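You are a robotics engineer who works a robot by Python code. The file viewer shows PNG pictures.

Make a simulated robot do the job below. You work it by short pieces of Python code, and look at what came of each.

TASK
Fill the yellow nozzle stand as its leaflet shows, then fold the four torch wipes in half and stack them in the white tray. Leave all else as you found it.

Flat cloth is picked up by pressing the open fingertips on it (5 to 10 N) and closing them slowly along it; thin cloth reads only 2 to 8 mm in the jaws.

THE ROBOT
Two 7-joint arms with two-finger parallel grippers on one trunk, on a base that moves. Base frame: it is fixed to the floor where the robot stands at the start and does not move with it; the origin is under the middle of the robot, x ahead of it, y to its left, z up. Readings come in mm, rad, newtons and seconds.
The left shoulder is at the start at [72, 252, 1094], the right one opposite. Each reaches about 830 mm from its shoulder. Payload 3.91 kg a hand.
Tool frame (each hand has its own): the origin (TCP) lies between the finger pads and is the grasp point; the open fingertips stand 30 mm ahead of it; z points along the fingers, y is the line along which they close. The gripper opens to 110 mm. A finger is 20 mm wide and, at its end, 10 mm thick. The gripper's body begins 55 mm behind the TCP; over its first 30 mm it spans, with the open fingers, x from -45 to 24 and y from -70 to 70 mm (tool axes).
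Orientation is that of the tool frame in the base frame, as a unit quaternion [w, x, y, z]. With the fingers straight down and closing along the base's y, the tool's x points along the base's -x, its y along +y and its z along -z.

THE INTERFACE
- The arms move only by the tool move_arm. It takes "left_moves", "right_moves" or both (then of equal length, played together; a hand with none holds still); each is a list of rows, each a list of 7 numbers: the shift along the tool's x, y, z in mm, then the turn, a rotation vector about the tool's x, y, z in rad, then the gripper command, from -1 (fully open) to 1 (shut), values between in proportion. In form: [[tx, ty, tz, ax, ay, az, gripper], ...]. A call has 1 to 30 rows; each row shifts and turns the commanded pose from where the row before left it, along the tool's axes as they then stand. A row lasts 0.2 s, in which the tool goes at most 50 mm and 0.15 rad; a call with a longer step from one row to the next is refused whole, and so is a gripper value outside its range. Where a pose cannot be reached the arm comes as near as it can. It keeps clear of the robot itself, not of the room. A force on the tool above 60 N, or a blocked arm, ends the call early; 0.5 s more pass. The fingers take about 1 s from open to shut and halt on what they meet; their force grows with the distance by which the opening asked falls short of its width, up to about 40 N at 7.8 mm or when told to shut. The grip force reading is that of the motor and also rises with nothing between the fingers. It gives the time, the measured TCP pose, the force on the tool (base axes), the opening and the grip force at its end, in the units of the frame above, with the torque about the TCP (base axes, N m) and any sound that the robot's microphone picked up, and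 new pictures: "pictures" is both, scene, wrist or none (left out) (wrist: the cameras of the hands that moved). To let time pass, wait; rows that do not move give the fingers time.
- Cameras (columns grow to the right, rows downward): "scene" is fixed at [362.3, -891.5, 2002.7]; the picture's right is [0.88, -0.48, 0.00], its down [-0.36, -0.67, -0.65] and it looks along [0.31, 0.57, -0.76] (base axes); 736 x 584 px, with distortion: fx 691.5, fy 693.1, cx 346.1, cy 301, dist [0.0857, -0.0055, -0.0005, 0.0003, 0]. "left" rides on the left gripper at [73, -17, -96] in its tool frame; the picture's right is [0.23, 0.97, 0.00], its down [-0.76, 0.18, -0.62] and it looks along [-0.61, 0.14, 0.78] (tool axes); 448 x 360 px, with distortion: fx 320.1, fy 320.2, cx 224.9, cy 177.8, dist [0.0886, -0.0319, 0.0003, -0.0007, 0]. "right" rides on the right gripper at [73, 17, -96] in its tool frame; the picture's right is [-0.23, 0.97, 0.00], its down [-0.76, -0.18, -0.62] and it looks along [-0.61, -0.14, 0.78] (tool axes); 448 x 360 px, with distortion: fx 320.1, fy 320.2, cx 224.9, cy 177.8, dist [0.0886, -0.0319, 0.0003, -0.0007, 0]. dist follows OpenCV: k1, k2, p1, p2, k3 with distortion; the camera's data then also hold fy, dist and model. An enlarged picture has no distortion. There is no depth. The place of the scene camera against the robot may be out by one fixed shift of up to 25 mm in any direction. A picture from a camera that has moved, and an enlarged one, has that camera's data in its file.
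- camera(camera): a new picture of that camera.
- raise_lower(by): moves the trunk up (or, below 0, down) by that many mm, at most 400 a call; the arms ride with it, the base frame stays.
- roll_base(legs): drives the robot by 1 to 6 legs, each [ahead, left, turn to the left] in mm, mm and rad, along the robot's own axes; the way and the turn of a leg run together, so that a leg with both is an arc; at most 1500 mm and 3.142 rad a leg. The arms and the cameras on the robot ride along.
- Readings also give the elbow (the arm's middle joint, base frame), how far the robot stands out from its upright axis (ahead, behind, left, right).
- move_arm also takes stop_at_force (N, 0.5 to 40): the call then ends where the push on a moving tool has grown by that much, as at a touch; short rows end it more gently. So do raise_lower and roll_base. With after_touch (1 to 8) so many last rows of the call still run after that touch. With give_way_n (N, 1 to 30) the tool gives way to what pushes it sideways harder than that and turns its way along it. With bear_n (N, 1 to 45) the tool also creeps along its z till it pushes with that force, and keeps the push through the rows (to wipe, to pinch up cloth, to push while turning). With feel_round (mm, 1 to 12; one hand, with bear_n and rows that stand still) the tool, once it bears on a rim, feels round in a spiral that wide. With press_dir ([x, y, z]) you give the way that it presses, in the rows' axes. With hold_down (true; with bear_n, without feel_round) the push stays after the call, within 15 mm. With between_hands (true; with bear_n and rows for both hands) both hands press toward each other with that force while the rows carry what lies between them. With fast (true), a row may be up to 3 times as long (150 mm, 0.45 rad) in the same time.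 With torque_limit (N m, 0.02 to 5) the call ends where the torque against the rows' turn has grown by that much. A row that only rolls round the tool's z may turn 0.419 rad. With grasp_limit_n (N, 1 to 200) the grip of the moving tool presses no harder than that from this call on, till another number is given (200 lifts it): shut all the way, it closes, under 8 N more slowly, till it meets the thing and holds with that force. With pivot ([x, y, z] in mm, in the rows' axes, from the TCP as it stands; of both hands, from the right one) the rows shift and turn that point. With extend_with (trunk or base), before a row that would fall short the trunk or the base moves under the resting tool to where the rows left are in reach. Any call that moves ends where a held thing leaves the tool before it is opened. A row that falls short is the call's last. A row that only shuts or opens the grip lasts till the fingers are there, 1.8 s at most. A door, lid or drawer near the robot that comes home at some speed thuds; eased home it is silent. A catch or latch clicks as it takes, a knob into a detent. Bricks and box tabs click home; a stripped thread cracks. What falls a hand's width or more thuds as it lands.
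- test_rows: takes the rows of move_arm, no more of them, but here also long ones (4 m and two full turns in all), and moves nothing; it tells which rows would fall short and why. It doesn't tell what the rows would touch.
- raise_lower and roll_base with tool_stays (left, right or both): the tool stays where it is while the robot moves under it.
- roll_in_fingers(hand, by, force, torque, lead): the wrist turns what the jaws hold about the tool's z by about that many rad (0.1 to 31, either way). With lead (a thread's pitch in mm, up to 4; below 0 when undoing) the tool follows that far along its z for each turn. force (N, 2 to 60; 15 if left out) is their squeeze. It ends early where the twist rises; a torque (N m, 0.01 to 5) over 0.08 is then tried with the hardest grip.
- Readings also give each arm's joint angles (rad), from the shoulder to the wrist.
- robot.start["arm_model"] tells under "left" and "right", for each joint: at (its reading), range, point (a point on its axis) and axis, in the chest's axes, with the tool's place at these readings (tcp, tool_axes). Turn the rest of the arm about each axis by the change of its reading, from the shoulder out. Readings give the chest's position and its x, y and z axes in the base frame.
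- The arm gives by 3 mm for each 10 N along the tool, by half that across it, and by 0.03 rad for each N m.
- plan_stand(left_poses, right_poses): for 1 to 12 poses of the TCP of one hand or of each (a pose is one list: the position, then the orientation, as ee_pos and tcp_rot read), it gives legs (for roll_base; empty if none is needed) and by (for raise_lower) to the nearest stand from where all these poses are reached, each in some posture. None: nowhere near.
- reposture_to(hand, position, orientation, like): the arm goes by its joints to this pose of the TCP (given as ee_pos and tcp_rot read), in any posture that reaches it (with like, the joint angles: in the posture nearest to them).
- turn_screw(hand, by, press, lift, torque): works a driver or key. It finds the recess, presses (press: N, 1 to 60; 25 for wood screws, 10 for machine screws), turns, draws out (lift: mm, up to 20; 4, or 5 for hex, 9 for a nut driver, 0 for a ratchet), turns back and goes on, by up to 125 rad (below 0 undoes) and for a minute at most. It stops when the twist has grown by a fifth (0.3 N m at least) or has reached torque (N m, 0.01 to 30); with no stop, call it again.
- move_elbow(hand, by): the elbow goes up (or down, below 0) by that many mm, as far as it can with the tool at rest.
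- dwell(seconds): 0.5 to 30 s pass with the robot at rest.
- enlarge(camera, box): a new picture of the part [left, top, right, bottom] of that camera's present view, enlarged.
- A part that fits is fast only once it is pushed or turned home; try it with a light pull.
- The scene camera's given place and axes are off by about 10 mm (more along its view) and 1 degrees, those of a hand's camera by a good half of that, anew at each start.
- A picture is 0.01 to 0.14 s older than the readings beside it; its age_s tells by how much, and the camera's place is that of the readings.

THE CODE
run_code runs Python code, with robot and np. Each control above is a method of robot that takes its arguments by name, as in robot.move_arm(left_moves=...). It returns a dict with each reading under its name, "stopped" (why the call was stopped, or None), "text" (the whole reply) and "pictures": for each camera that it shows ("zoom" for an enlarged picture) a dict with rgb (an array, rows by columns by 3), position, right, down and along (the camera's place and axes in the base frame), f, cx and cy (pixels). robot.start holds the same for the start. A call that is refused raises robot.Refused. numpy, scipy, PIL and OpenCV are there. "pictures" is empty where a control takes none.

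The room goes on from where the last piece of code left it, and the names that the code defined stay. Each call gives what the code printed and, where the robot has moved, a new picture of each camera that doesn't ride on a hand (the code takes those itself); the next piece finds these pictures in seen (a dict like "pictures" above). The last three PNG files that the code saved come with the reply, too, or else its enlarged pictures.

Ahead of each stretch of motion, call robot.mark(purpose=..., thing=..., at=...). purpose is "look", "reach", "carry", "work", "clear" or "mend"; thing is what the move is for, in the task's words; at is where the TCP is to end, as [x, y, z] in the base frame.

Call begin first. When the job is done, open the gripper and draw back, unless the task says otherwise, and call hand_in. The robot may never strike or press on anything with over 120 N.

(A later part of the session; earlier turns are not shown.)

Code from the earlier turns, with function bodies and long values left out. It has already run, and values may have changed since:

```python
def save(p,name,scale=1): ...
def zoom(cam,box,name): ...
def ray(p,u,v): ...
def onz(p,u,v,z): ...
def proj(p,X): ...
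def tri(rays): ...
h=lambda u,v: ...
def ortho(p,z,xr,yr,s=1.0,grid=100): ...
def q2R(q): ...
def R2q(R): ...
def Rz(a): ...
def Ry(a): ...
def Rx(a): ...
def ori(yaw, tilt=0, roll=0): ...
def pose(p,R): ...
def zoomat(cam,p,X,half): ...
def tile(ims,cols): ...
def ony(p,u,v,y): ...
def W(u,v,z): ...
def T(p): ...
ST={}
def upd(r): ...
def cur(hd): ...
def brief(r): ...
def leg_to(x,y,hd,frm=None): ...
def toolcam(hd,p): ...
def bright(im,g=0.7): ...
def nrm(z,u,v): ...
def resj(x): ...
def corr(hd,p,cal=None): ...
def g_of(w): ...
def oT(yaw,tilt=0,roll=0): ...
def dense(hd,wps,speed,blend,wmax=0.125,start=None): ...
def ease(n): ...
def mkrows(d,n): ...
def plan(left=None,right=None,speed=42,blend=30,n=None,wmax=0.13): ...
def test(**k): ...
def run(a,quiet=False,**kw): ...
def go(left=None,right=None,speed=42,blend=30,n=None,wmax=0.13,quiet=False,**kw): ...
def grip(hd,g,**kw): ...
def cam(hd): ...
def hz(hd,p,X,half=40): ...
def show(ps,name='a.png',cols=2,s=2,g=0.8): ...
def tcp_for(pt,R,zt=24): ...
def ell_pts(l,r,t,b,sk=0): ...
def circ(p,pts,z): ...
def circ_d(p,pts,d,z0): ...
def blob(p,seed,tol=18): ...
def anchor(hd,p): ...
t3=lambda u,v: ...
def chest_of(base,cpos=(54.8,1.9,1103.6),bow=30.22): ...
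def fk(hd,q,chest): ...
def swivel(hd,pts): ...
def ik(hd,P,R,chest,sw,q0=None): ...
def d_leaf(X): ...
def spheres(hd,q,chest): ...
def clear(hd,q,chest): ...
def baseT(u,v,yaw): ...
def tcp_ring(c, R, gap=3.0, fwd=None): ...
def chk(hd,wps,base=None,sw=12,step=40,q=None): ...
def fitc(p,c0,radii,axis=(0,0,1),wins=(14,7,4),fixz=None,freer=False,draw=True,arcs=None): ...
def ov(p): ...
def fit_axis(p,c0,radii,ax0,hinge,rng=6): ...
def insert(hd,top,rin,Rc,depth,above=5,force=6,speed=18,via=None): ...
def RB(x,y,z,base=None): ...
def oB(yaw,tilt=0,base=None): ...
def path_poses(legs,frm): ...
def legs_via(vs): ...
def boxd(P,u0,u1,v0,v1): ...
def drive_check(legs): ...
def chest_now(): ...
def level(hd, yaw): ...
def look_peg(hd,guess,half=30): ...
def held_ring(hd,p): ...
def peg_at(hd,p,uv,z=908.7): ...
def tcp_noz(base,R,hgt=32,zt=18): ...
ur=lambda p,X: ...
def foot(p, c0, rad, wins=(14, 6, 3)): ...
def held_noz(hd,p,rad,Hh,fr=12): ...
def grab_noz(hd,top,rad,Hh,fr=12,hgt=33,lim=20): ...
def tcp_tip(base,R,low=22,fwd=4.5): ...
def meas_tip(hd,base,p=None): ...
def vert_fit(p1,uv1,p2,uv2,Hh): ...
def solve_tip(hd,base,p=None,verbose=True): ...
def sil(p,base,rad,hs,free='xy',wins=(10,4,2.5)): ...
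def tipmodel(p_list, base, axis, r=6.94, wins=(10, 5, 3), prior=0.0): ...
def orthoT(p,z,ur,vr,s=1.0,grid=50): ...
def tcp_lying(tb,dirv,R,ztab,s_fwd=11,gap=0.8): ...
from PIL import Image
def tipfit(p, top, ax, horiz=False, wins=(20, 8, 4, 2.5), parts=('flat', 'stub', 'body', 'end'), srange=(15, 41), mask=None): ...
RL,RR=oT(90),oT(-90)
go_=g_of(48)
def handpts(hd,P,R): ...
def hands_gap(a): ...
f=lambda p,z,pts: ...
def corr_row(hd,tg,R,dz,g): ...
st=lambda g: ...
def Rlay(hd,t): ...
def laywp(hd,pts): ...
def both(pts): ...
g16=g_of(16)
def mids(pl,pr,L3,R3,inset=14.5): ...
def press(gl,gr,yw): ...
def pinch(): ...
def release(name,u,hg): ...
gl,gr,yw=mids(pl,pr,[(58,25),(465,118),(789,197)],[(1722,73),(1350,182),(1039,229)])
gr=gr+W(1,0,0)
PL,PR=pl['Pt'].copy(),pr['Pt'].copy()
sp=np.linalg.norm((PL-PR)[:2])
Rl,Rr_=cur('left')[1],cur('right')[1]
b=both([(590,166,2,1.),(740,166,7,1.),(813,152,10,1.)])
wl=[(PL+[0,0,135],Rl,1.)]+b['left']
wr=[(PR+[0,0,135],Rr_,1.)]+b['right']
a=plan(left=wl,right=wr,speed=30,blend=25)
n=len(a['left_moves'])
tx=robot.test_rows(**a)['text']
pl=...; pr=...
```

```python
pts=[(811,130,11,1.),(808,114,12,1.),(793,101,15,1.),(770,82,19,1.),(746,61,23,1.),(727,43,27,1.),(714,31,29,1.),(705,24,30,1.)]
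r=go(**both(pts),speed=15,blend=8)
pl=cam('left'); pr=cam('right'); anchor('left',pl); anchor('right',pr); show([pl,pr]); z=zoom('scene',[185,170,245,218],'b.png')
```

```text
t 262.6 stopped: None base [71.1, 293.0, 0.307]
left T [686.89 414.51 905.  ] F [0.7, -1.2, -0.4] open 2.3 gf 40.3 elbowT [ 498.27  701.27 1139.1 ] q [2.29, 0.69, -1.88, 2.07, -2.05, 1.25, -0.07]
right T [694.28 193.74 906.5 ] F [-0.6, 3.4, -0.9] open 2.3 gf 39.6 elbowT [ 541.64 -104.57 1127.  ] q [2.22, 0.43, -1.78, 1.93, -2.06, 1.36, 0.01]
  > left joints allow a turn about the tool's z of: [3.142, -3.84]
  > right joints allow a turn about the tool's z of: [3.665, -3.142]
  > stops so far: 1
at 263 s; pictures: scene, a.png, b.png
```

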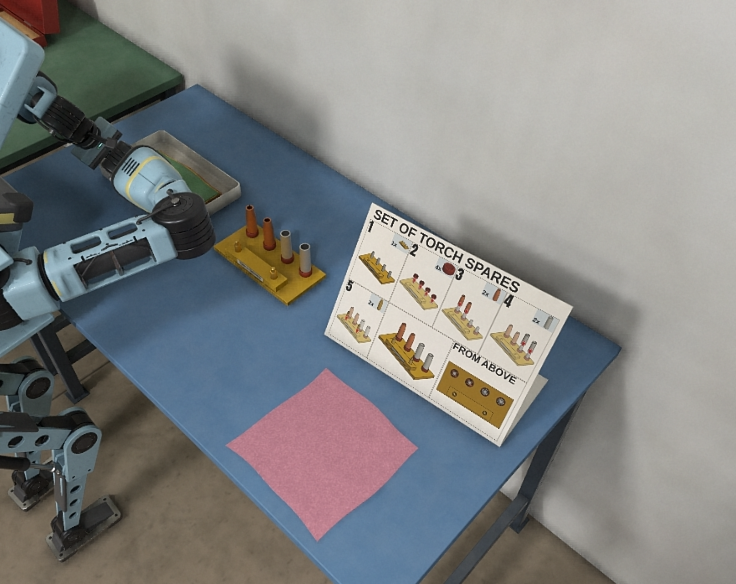

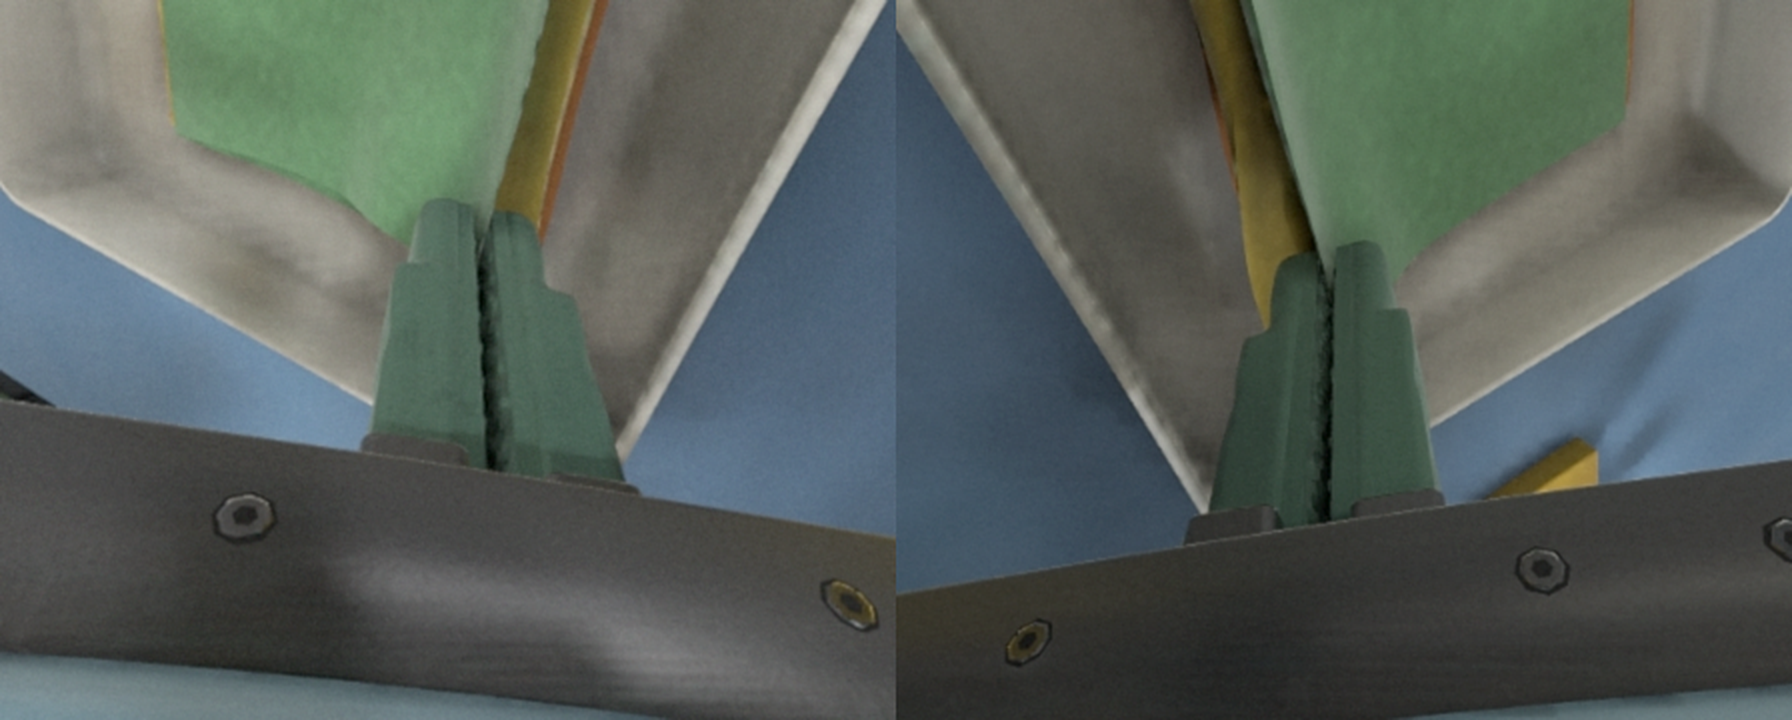

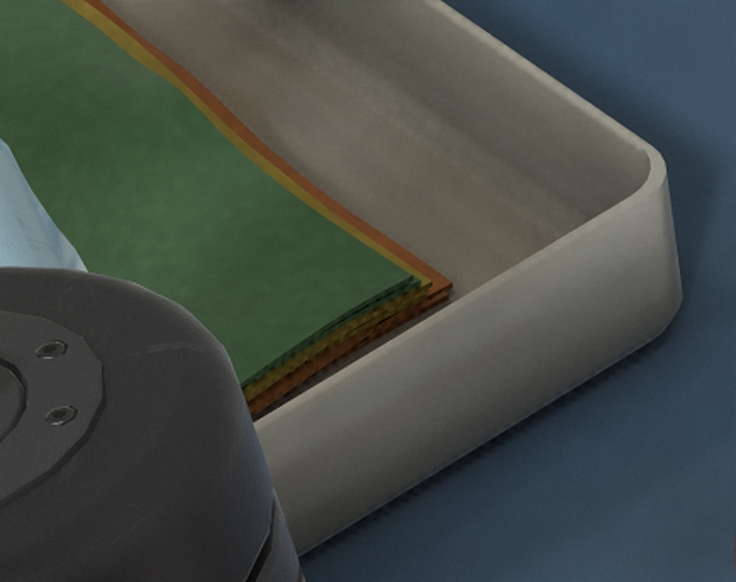

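```python
r,pl,pr=release('folded green torch wipe',705,24); show([pl,pr])
for b in((150,-490,0),(140,-420,0),(150,-380,0),(150,-340,0)):
    c=chest_of(baseT(*b)); print('base',b,drive_check(legs_via([b])))
    for nm,zz in(('pink',882),('up',1045)):
        o=[]
        for hd,(u,v) in(('left',(504,-388)),('right',(502,-610))):
            q,e=ik(hd,W(u,v,zz),Rlay(hd,0),c,20,ST[hd+'_joint angles']); o.append((round(e),np.round(q,2).tolist(),clear(hd,q,c)))
        print('  ',nm,*o)
```

```text
t 264.9 stopped: None base [71.1, 293.0, 0.307]
left T [658.87 414.48 972.9 ] F [0.1, 0.4, -0.4] open 26.2 gf 0.1 elbowT [ 485.48  706.27 1177.  ] q [2.43, 0.71, -1.79, 2.1, -1.77, 1.37, -0.15]
right T [665.07 195.24 974.1 ] F [-0.3, 1.3, -1.1] open 24.3 gf 0.0 elbowT [ 535.12 -108.9  1162.  ] q [2.32, 0.44, -1.66, 1.95, -1.8, 1.48, -0.05]
  > left joints allow a turn about the tool's z of: [2.793, -3.142]
  > right joints allow a turn about the tool's z of: [3.142, -2.967]
  > stops so far: 1
base (150, -490, 0) {'table': 79, 'leg': 67, 'cab': 537, 'leaf': 64, 'wall': 386}
   pink (0, [2.41, 0.51, -1.96, 2.29, -1.51, 1.22, 0.14], (151, 507, 39)) (0, [2.43, 0.58, -1.99, 2.33, -1.52, 1.22, 0.11], (174, 509, 39))
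   up (0, [2.7, 0.57, -1.71, 2.18, -1.05, 1.45, -0.03], (237, 507, 186)) (0, [2.74, 0.64, -1.75, 2.22, -1.04, 1.44, -0.07], (259, 509, 186))
base (140, -420, 0) {'table': 79, 'leg': 132, 'cab': 607, 'leaf': 71, 'wall': 386}
   pink (0, [2.37, 0.29, -1.9, 2.11, -1.47, 1.23, 0.19], (151, 494, 39)) (0, [2.51, 0.81, -2.1, 2.37, -1.54, 1.22, -0.09], (174, 509, 39))
   up (0, [2.62, 0.35, -1.64, 2.02, -1.08, 1.47, 0.05], (237, 507, 186)) (0, [2.89, 0.83, -1.95, 2.26, -1.03, 1.44, -0.28], (259, 509, 186))
base (150, -380, 0) {'table': 79, 'leg': 152, 'cab': 647, 'leaf': 65, 'wall': 386}
   pink (0, [2.35, 0.17, -1.87, 2.05, -1.45, 1.24, 0.25], (151, 478, 39)) (0, [2.59, 0.95, -2.21, 2.43, -1.55, 1.21, -0.19], (174, 509, 39))
   up (0, [2.6, 0.23, -1.6, 1.95, -1.09, 1.48, 0.12], (237, 507, 186)) (0, [2.92, 0.98, -1.97, 2.31, -1.05, 1.51, -0.35], (259, 509, 186))
base (150, -340, 0) {'table': 79, 'leg': 150, 'cab': 687, 'leaf': 65, 'wall': 386}
   pink (0, [2.34, 0.05, -1.84, 1.93, -1.43, 1.25, 0.25], (151, 476, 39)) (0, [2.71, 1.07, -2.35, 2.43, -1.55, 1.21, -0.33], (174, 509, 39))
   up (0, [2.57, 0.11, -1.58, 1.84, -1.1, 1.49, 0.14], (237, 505, 186)) (0, [2.92, 1.11, -1.97, 2.31, -1.09, 1.6, -0.44], (259, 509, 186))
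at 265 s; pictures: scene, a.png
```

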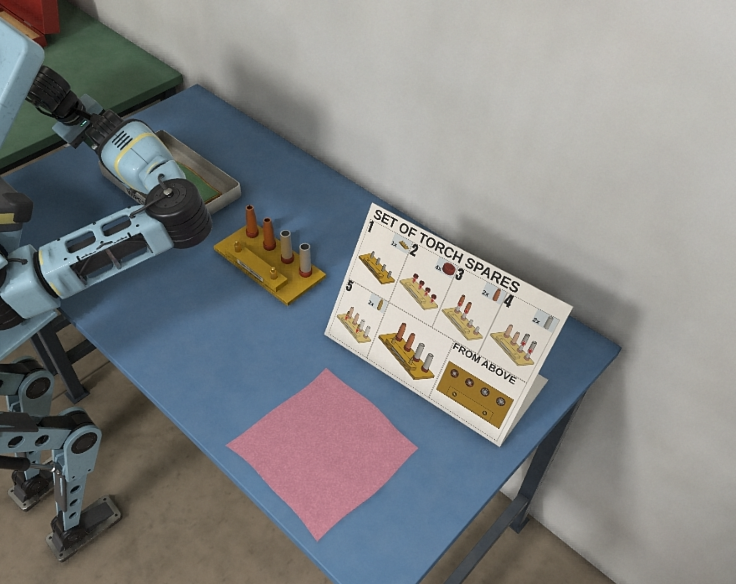

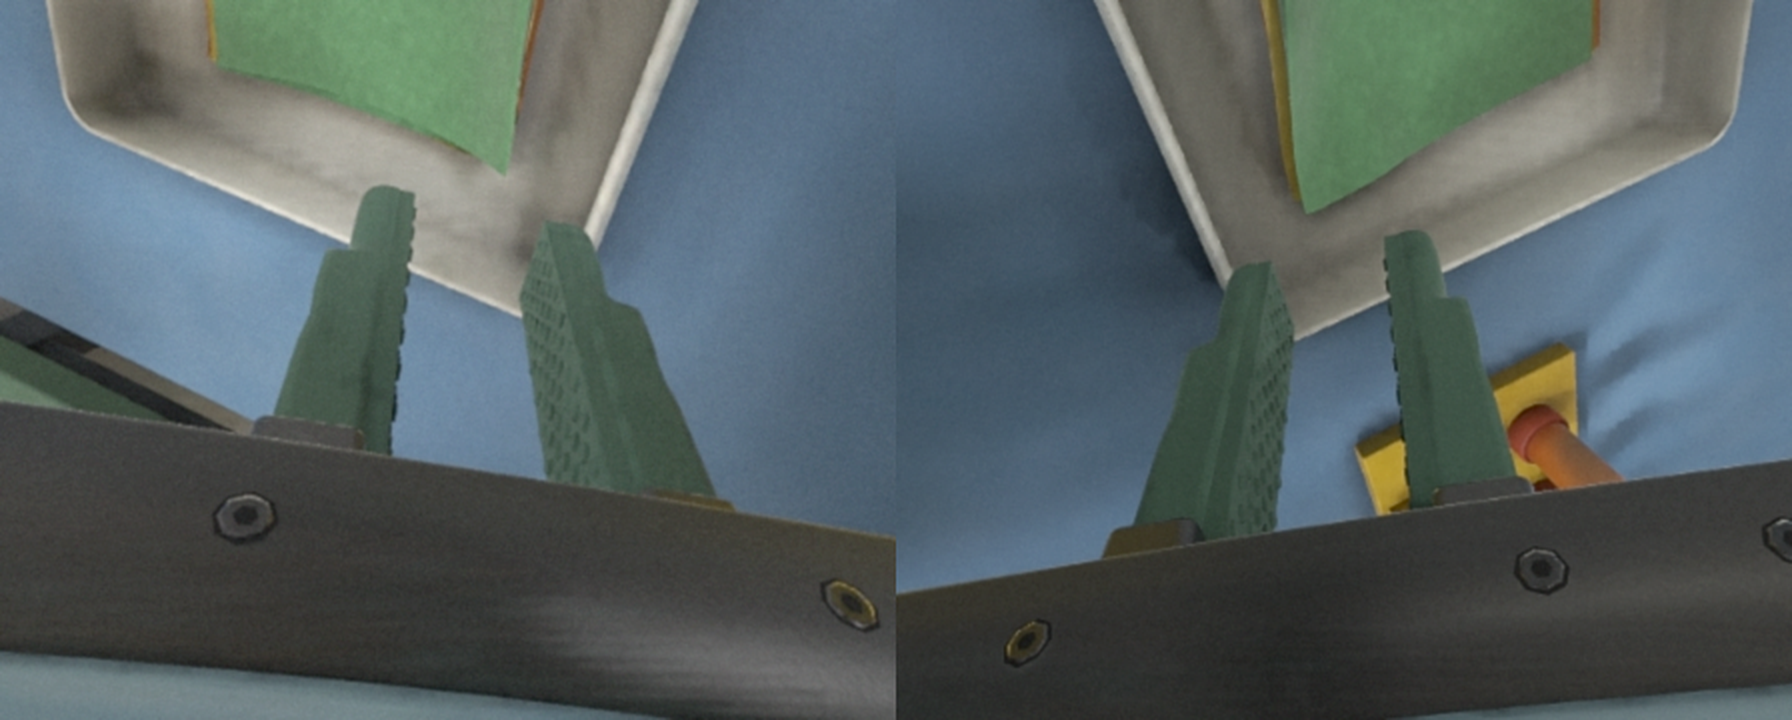

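```python
yw=-2.0; b0=T(np.r_[ST['robot x, y, heading'][:2],0]); vb=-385; dvv=b0[1]-vb
robot.mark(purpose='reach',thing='pink torch wipe',at=[float(x) for x in W(503,-608,884)])
wl=[(W(590,365,992),Rlay('left',10),g_of(40)),(W(505,-385+dvv,984),oT(90+yw),go_)]; wr=[(W(592,142,994),Rlay('right',10),g_of(40)),(W(503,-610+dvv,986),oT(-90+yw),go_)]
r=go(left=wl,right=wr,speed=40,quiet=True); z=zoom('scene',[112,135,232,230],'b.png')
legs=legs_via([(b0[0],vb,0)]); ck=drive_check(legs); print(legs,ck)
if not r['stopped'] and min(ck.values())>60:
    r=upd(robot.roll_base(legs=legs)); brief(r)
pl=cam('left'); pr=cam('right'); anchor('left',pl); anchor('right',pr); show([pl,pr]); z=zoom('scene',[95,120,255,247],'b.png')
```

```text
[[0.05719138711680553, -642.7863647347914, 0.0001779483510020441]] {'table': 79, 'leg': 152, 'cab': 482, 'leaf': 197, 'wall': 489}
t 272.8 stopped: None base [265.7, -326.6, 0.308]
left T [ 503.57 -391.91  983.4 ] F [0.1, 0.4, -0.2] open 48.3 gf 0.1 elbowT [ 540.04  -86.44 1203.1 ] q [2.44, 0.25, -1.63, 2.06, -1.27, 1.44, 0.18]
right T [ 502.21 -617.46  985.9 ] F [-0.6, -0.2, -0.4] open 48.3 gf 0.1 elbowT [ 418.68 -912.19 1146.1 ] q [2.35, 1.03, -1.53, 2.41, -1.3, 1.64, -0.14]
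  > stops so far: 1
at 273 s; pictures: scene, a.png, b.png
```

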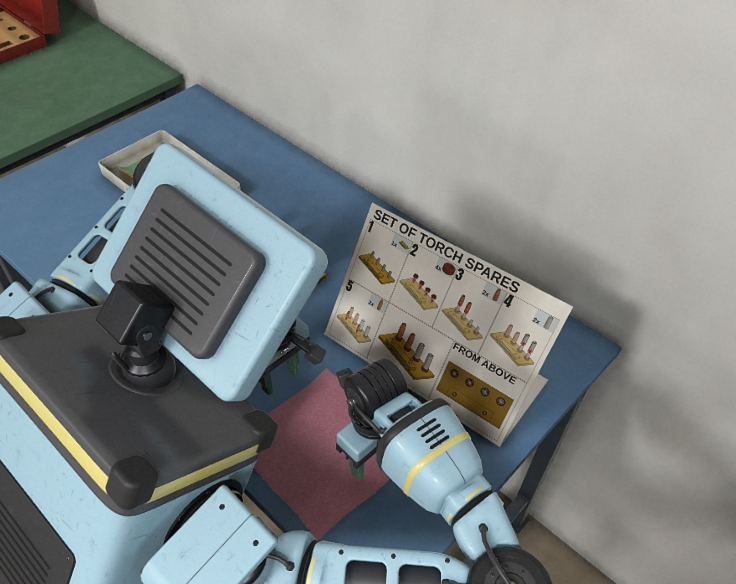

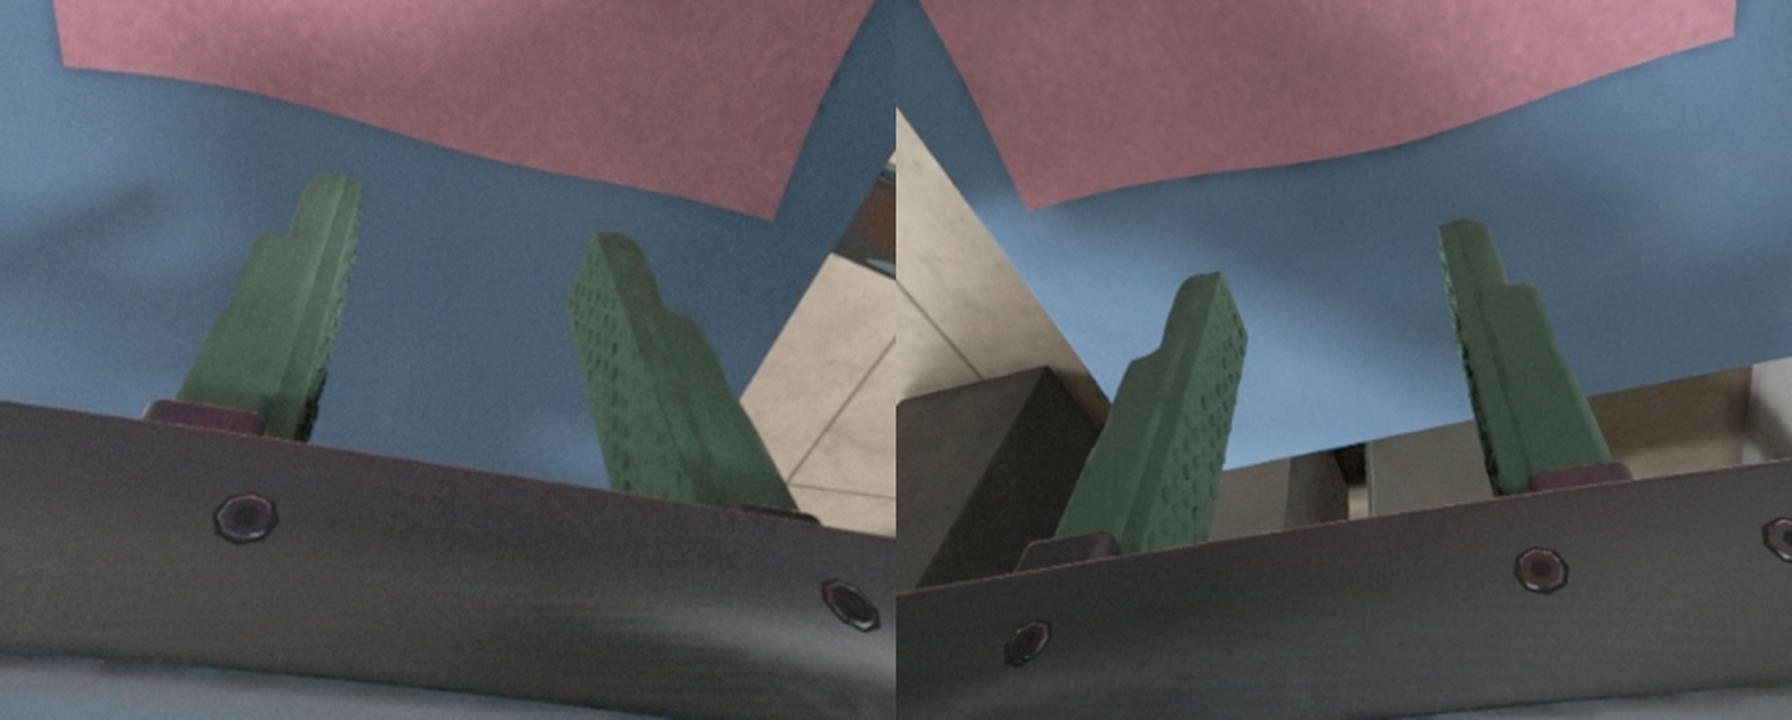

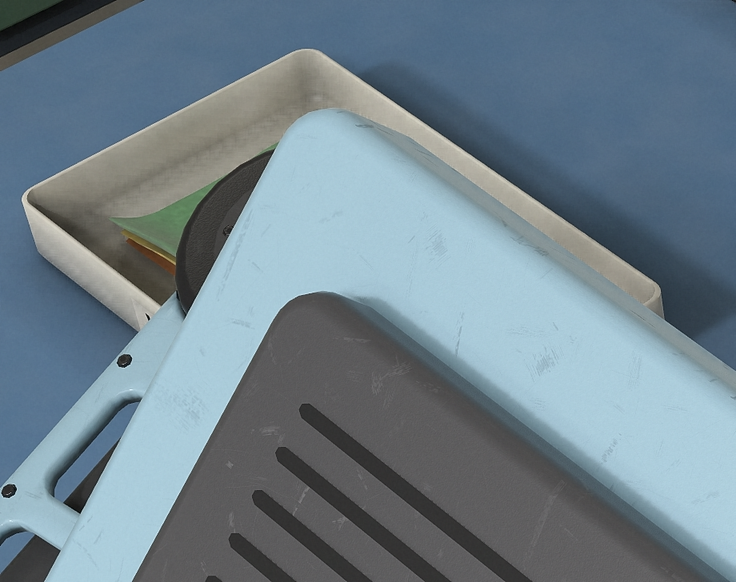

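```python
gl,gr,yw=mids(pl,pr,[(64,67),(465,153),(773,221)],[(1733,37),(1350,156),(1031,211)])
gr=gr+W(1,0,0)
if 214<np.linalg.norm(gl-gr)<235: r=press(gl,gr,yw)
```

```text
[[ 633.33 -376.6   852.4 ]
 [ 501.86 -374.53  852.4 ]
 [ 382.85 -369.16  852.4 ]]
[[ 631.35 -623.64  854.5 ]
 [ 504.31 -626.81  854.5 ]
 [ 382.73 -616.46  854.5 ]]
250.58988185048233
248.7242377230416
yaw -1.7 pinch [ 507.62 -389.2   882.4 ] [ 507.27 -612.39  884.5 ] spacing 223.19533510978258
[-0.45  0.48  3.78] [-0.25  0.8   3.72]
t 275.2 stopped: None base [265.6, -326.4, 0.308]
left T [ 505.56 -389.29  882.3 ] F [-0.7, 0.8, 7.1] open 48.3 gf 0.1 elbowT [ 555.47  -94.37 1147.  ] q [2.27, 0.22, -1.8, 2.08, -1.51, 1.32, 0.24]
right T [ 507.9  -613.39  884.1 ] F [-1.0, -0.6, 7.6] open 48.3 gf 0.1 elbowT [ 427.78 -909.94 1098.2 ] q [2.13, 1.02, -1.69, 2.43, -1.64, 1.5, -0.13]
  > left joints allow a turn about the tool's z of: [3.142, -2.793]
  > right joints allow a turn about the tool's z of: [3.142, -2.793]
  > stops so far: 1
left torque (table axes) [ 0.01 -0.03 -0.01] free [-0.06  0.01 -0.01]
right torque (table axes) [-0.02  0.02  0.01] free [-0.03 -0.1   0.  ]
at 275 s; pictures: scene
```

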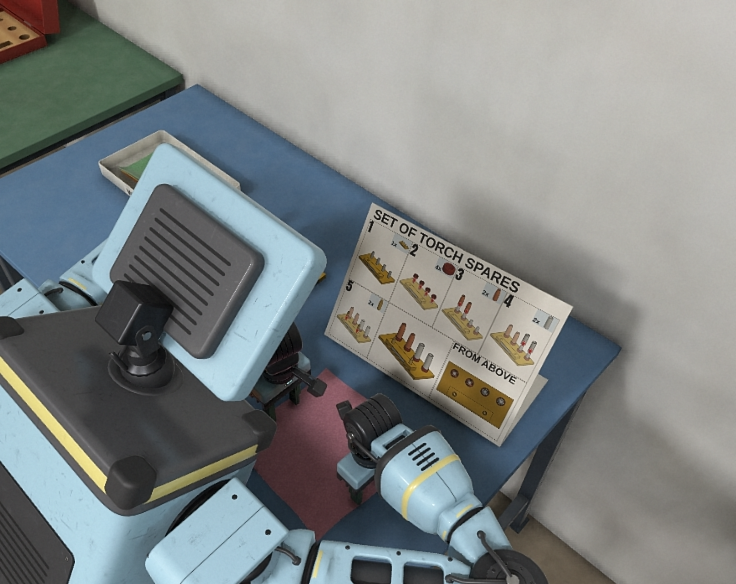

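```python
robot.mark(purpose='work',thing='pink torch wipe (pinch on its centre line and fold by lifting)',at=[float(x) for x in gr+[0,0,165]])
r,pl,pr=pinch(); p1=(pl,pr)
PL,PR=pl['Pt'].copy(),pr['Pt'].copy(); sp=np.linalg.norm((PL-PR)[:2]); print(sp)
if not r['stopped'] and min(r['left_opening'],r['right_opening'])>1.5:
    r=go(left=[(PL+W(-2,-0.3,165),RL,1.0)],right=[(PR+W(3,0.3,165),RR,1.0)],speed=26)
pl=cam('left'); pr=cam('right'); anchor('left',pl); anchor('right',pr); show([*p1,pl,pr],s=1); z=zoom('scene',[240,340,440,500],'b.png')
```

```text
t 279.0 stopped: None base [265.6, -326.4, 0.308]
left T [ 506.2  -389.91  882.5 ] F [1.7, 1.3, 6.7] open 2.3 gf 37.7 elbowT [ 555.07  -95.3  1147.  ] q [2.27, 0.22, -1.8, 2.08, -1.51, 1.32, 0.24]
right T [ 508.42 -613.76  883.9 ] F [-0.8, 1.4, 6.9] open 2.3 gf 39.9 elbowT [ 426.26 -911.77 1097.9 ] q [2.13, 1.02, -1.69, 2.43, -1.64, 1.49, -0.14]
  > left joints allow a turn about the tool's z of: [3.142, -2.793]
  > right joints allow a turn about the tool's z of: [3.142, -2.793]
  > stops so far: 1
223.15537021985318
t 281.1 stopped: None base [265.6, -326.4, 0.308]
left T [ 504.38 -389.02 1044.7 ] F [-0.2, 0.4, -0.3] open 2.3 gf 38.1 elbowT [ 529.27  -80.71 1229.  ] q [2.51, 0.26, -1.52, 2.0, -1.13, 1.54, 0.16]
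right T [ 511.08 -612.3  1046.3 ] F [-0.7, 0.3, -0.8] open 2.3 gf 39.7 elbowT [ 426.79 -900.19 1170.1 ] q [2.44, 0.97, -1.44, 2.29, -1.14, 1.75, -0.2]
  > left joints allow a turn about the tool's z of: [3.316, -2.967]
  > right joints allow a turn about the tool's z of: [3.316, -2.793]
  > stops so far: 1
at 282 s; pictures: scene, a.png, b.png
```

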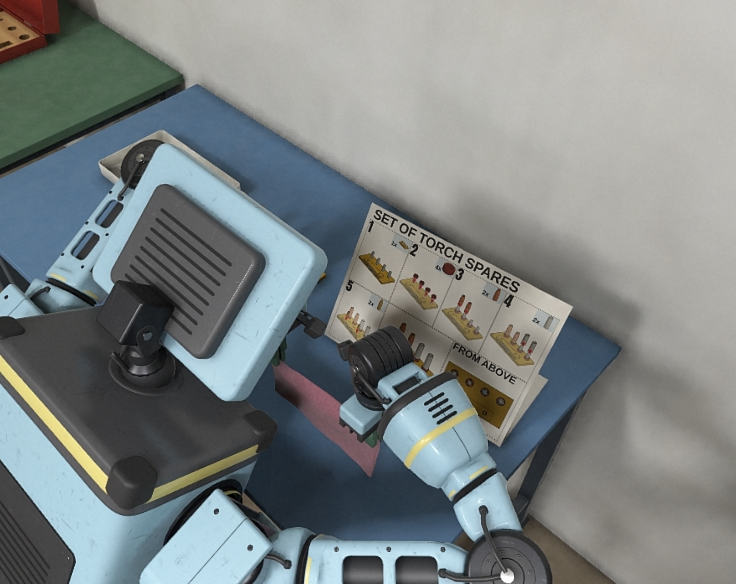

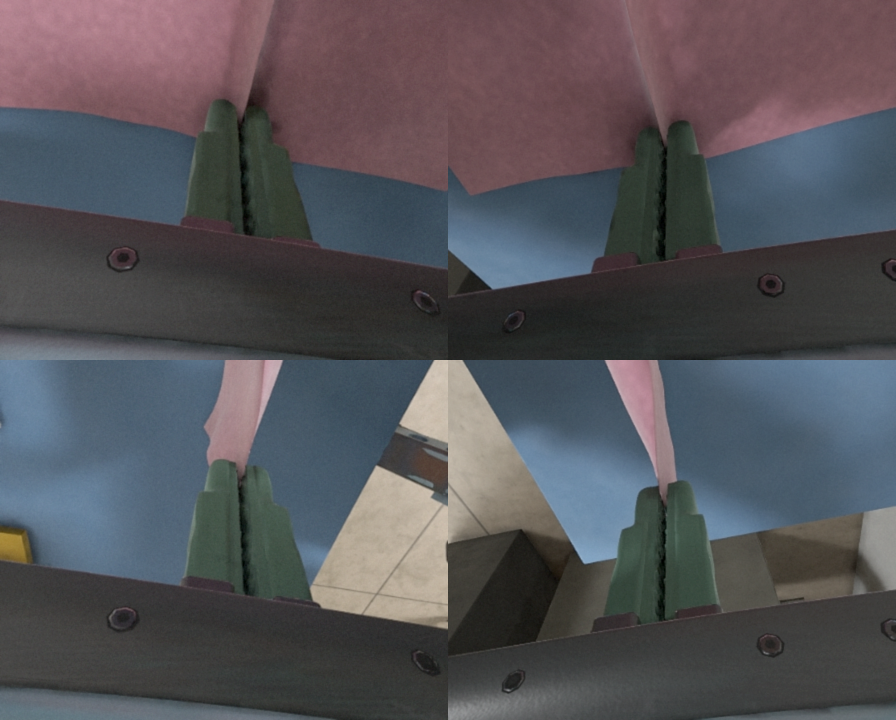

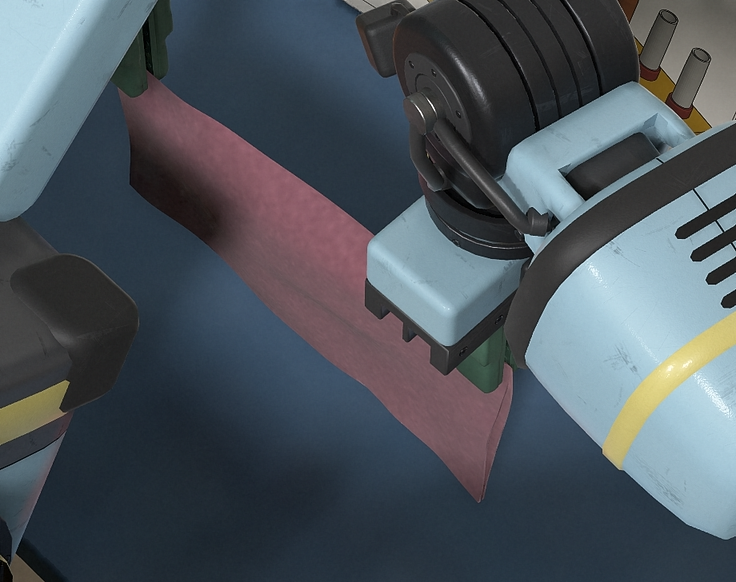

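```python
legs=legs_via([(157,262,0)]); ck=drive_check(legs); print(legs,ck)
robot.mark(purpose='carry',thing='folded pink torch wipe to the white tray',at=[float(x) for x in W(694,195,912)])
r=upd(robot.roll_base(legs=legs)); brief(r)
pl=cam('left'); pr=cam('right'); anchor('left',pl); anchor('right',pr)
VV={'left':305+(sp-2.5)/2,'right':305-(sp-2.5)/2}
b=both([(620,168,2,1.),(740,170,7,1.),(811,156,10,1.)])
for hd in b: b[hd][0]=(b[hd][0][0]+W(0,-85,0),)+b[hd][0][1:]
a=plan(**b,speed=30,blend=25); print(hands_gap(a)); tx=robot.test_rows(**a)['text']; print(tx)
if not r['stopped'] and 'every row' in tx and min(r['left_opening'],r['right_opening'])>1.5:
    r=run(a); pl=cam('left'); pr=cam('right'); anchor('left',pl); anchor('right',pr); show([pl,pr]); z=zoom('scene',[110,100,270,227],'b.png')
    Image.fromarray(np.hstack([orthoT(pl,890,(630,880),(330,500),3.0),orthoT(pr,892,(630,880),(110,280),3.0)])).save('c.png')
```

```text
[[2.7946677978519, 653.4298018649537, -0.0008220516489979568]] {'table': 78, 'leg': 116, 'cab': 521, 'leaf': 224, 'wall': 499}
t 287.7 stopped: None base [68.8, 296.0, 0.313]
left T [ 505.28  267.96 1044.1 ] F [0.0, 0.6, -0.4] open 2.3 gf 38.3 elbowT [ 528.01  576.11 1229.  ] q [2.51, 0.26, -1.52, 2.0, -1.13, 1.54, 0.16]
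right T [ 513.8    45.15 1046.3 ] F [-0.6, 0.1, -0.7] open 2.3 gf 40.1 elbowT [ 431.58 -243.81 1170.1 ] q [2.44, 0.97, -1.44, 2.29, -1.14, 1.75, -0.19]
  > stops so far: 1
[20, 20, 20, 19, 19, 19, 19, 19, 19, 19, 19, 19, 19, 19]
every row is in reach
t 291.0 stopped: None base [68.8, 295.8, 0.313]
left T [ 802.96  413.99 1040.1 ] F [0.4, -1.1, -0.5] open 2.3 gf 37.6 elbowT [ 536.96  611.25 1180.2 ] q [2.37, 0.37, -1.63, 1.17, -1.48, 1.58, -0.79]
right T [ 810.49  192.97 1042.9 ] F [-1.0, 2.0, -0.8] open 2.3 gf 39.9 elbowT [ 555.16  -12.34 1174.  ] q [2.33, 0.17, -1.56, 0.99, -1.53, 1.62, -0.74]
  > left joints allow a turn about the tool's z of: [2.094, -3.84]
  > right joints allow a turn about the tool's z of: [3.665, -2.269]
  > stops so far: 1
at 292 s; pictures: scene, a.png, b.png, c.png
```

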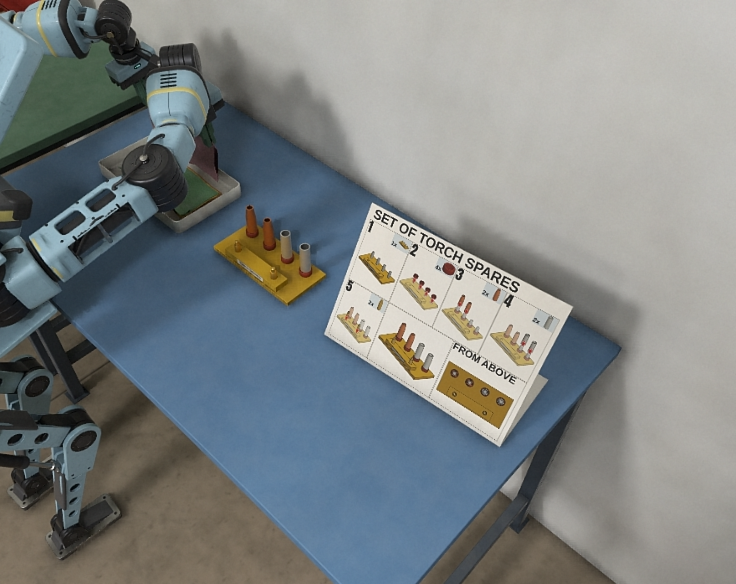

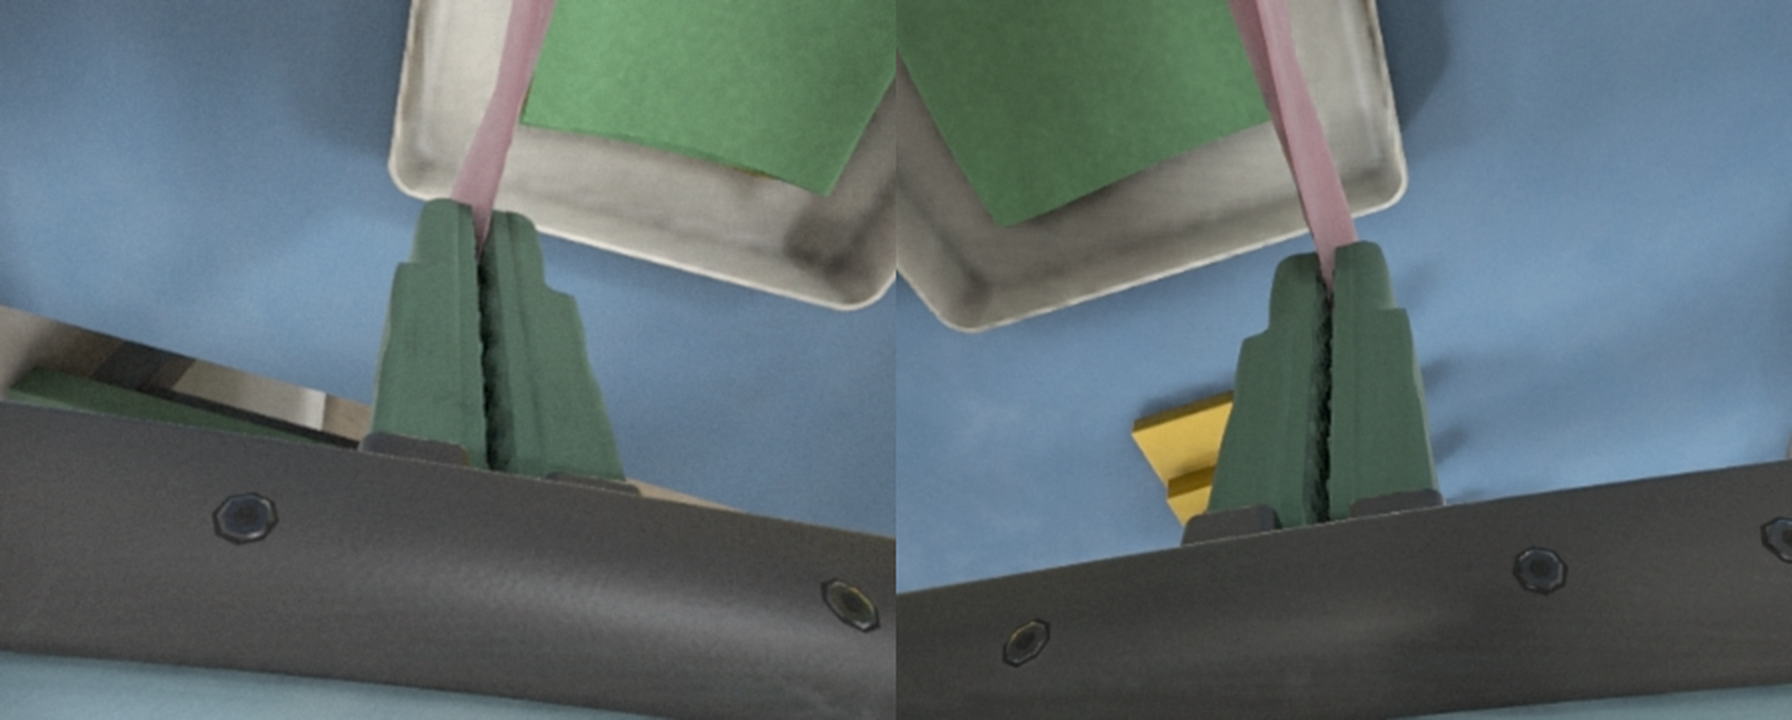

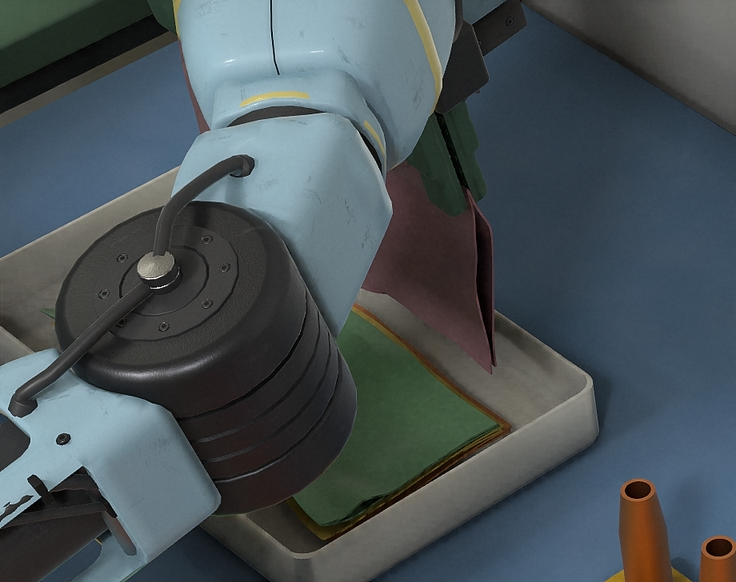

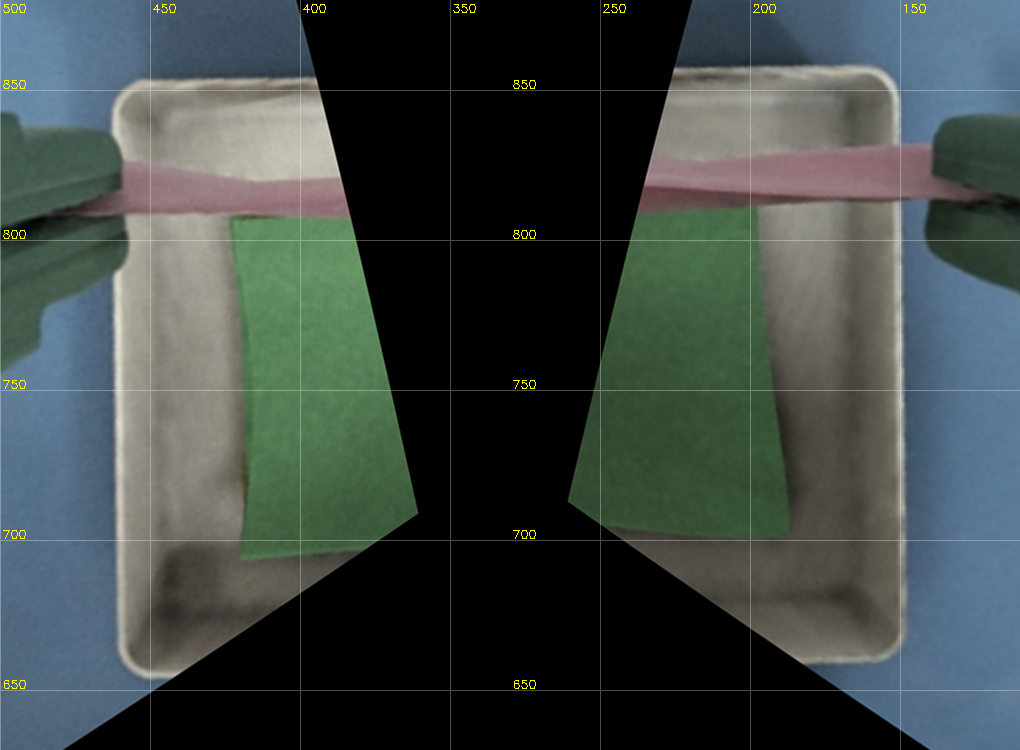

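```python
pts=[(810,134,11,1.),(807,118,12,1.),(792,105,16,1.),(769,86,21,1.),(745,65,27,1.),(726,48,33,1.),(713,37,37,1.),(704,30,40,1.)]
a=plan(**both(pts),speed=15,blend=8); tx=robot.test_rows(**a)['text']; print(tx,hands_gap(a))
if 'every row' in tx: r=run(a)
pl=cam('left'); pr=cam('right'); anchor('left',pl); anchor('right',pr); show([pl,pr]); z=zoom('scene',[185,170,245,218],'b.png')
```

```text
every row is in reach [19, 19, 19, 19, 19, 19, 19, 19, 19, 19, 19, 19, 19, 19, 19]
t 295.1 stopped: None base [68.9, 295.8, 0.313]
left T [682.94 413.98 908.1 ] F [0.5, 0.3, -0.6] open 2.3 gf 37.5 elbowT [ 499.8   709.07 1120.9 ] q [2.22, 0.7, -1.85, 2.18, -2.32, 1.34, 0.07]
right T [689.26 192.81 910.  ] F [-0.3, 2.6, -1.9] open 2.3 gf 39.9 elbowT [ 541.92 -106.97 1121.9 ] q [2.21, 0.46, -1.81, 2.05, -2.28, 1.42, 0.15]
  > left joints allow a turn about the tool's z of: [3.491, -3.665]
  > right joints allow a turn about the tool's z of: [3.491, -3.665]
  > stops so far: 1
at 295 s; pictures: scene, a.png, b.png
```

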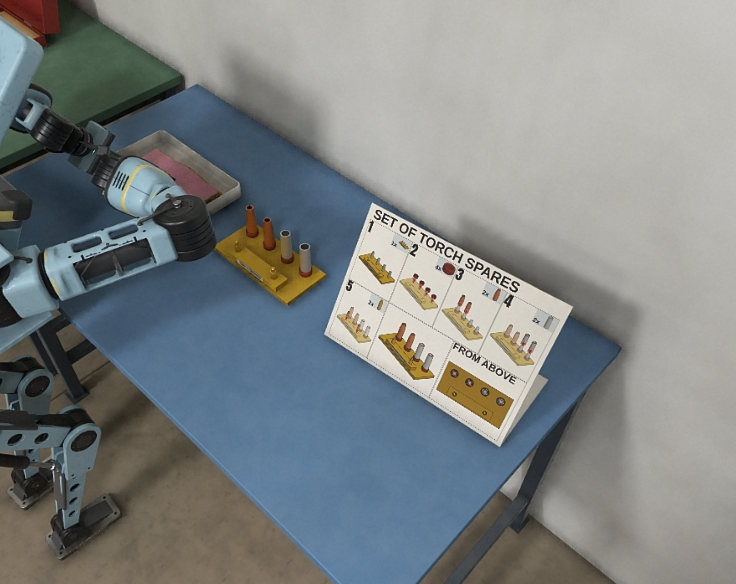

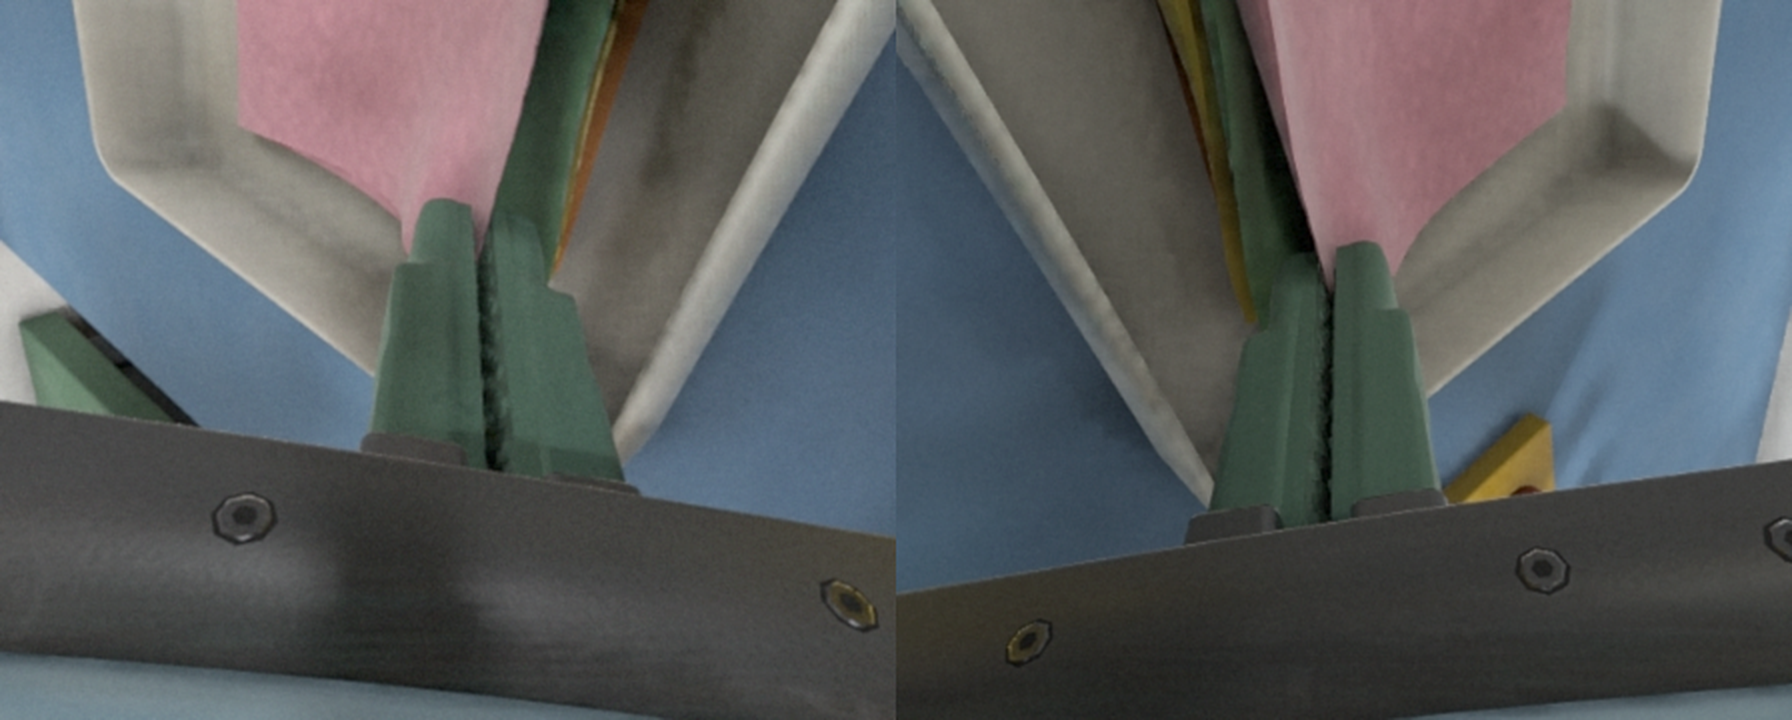

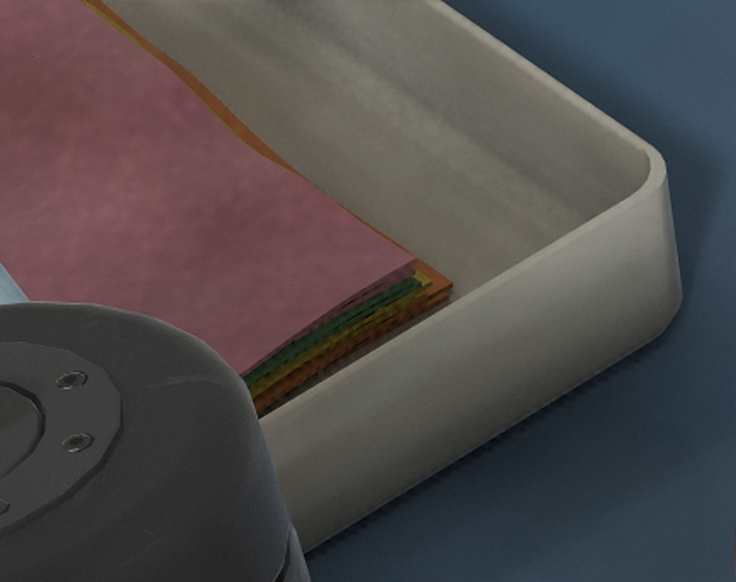

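```python
robot.mark(purpose='clear',thing='folded pink torch wipe',at=[float(x) for x in W(655,196,975)])
r=run({'left_moves':[st(g_of(16))],'right_moves':[st(g_of(16))]},quiet=True)
r=go(**both([(686,48,40,g16),(660,95,30,g_of(28))]),speed=20,blend=10)
pl=cam('left'); pr=cam('right'); anchor('left',pl); anchor('right',pr)
zl=hz('left',pl,W(715,415,878),55); zr=hz('right',pr,W(720,195,880),55); show([pl,pr,zl,zr])
```

```text
t 297.5 stopped: None base [68.9, 295.8, 0.313]
left T [645.16 415.26 976.2 ] F [0.1, 0.5, -0.7] open 26.2 gf 0.1 elbowT [ 486.53  716.53 1164.9 ] q [2.38, 0.73, -1.73, 2.22, -1.91, 1.43, -0.05]
right T [649.98 195.31 977.7 ] F [-0.4, 1.9, -1.4] open 26.2 gf 0.0 elbowT [ 533.88 -112.81 1163.  ] q [2.33, 0.48, -1.66, 2.09, -1.91, 1.51, 0.07]
  > left joints allow a turn about the tool's z of: [2.967, -3.142]
  > right joints allow a turn about the tool's z of: [3.142, -3.142]
  > stops so far: 1
at 297 s; pictures: scene, a.png
```

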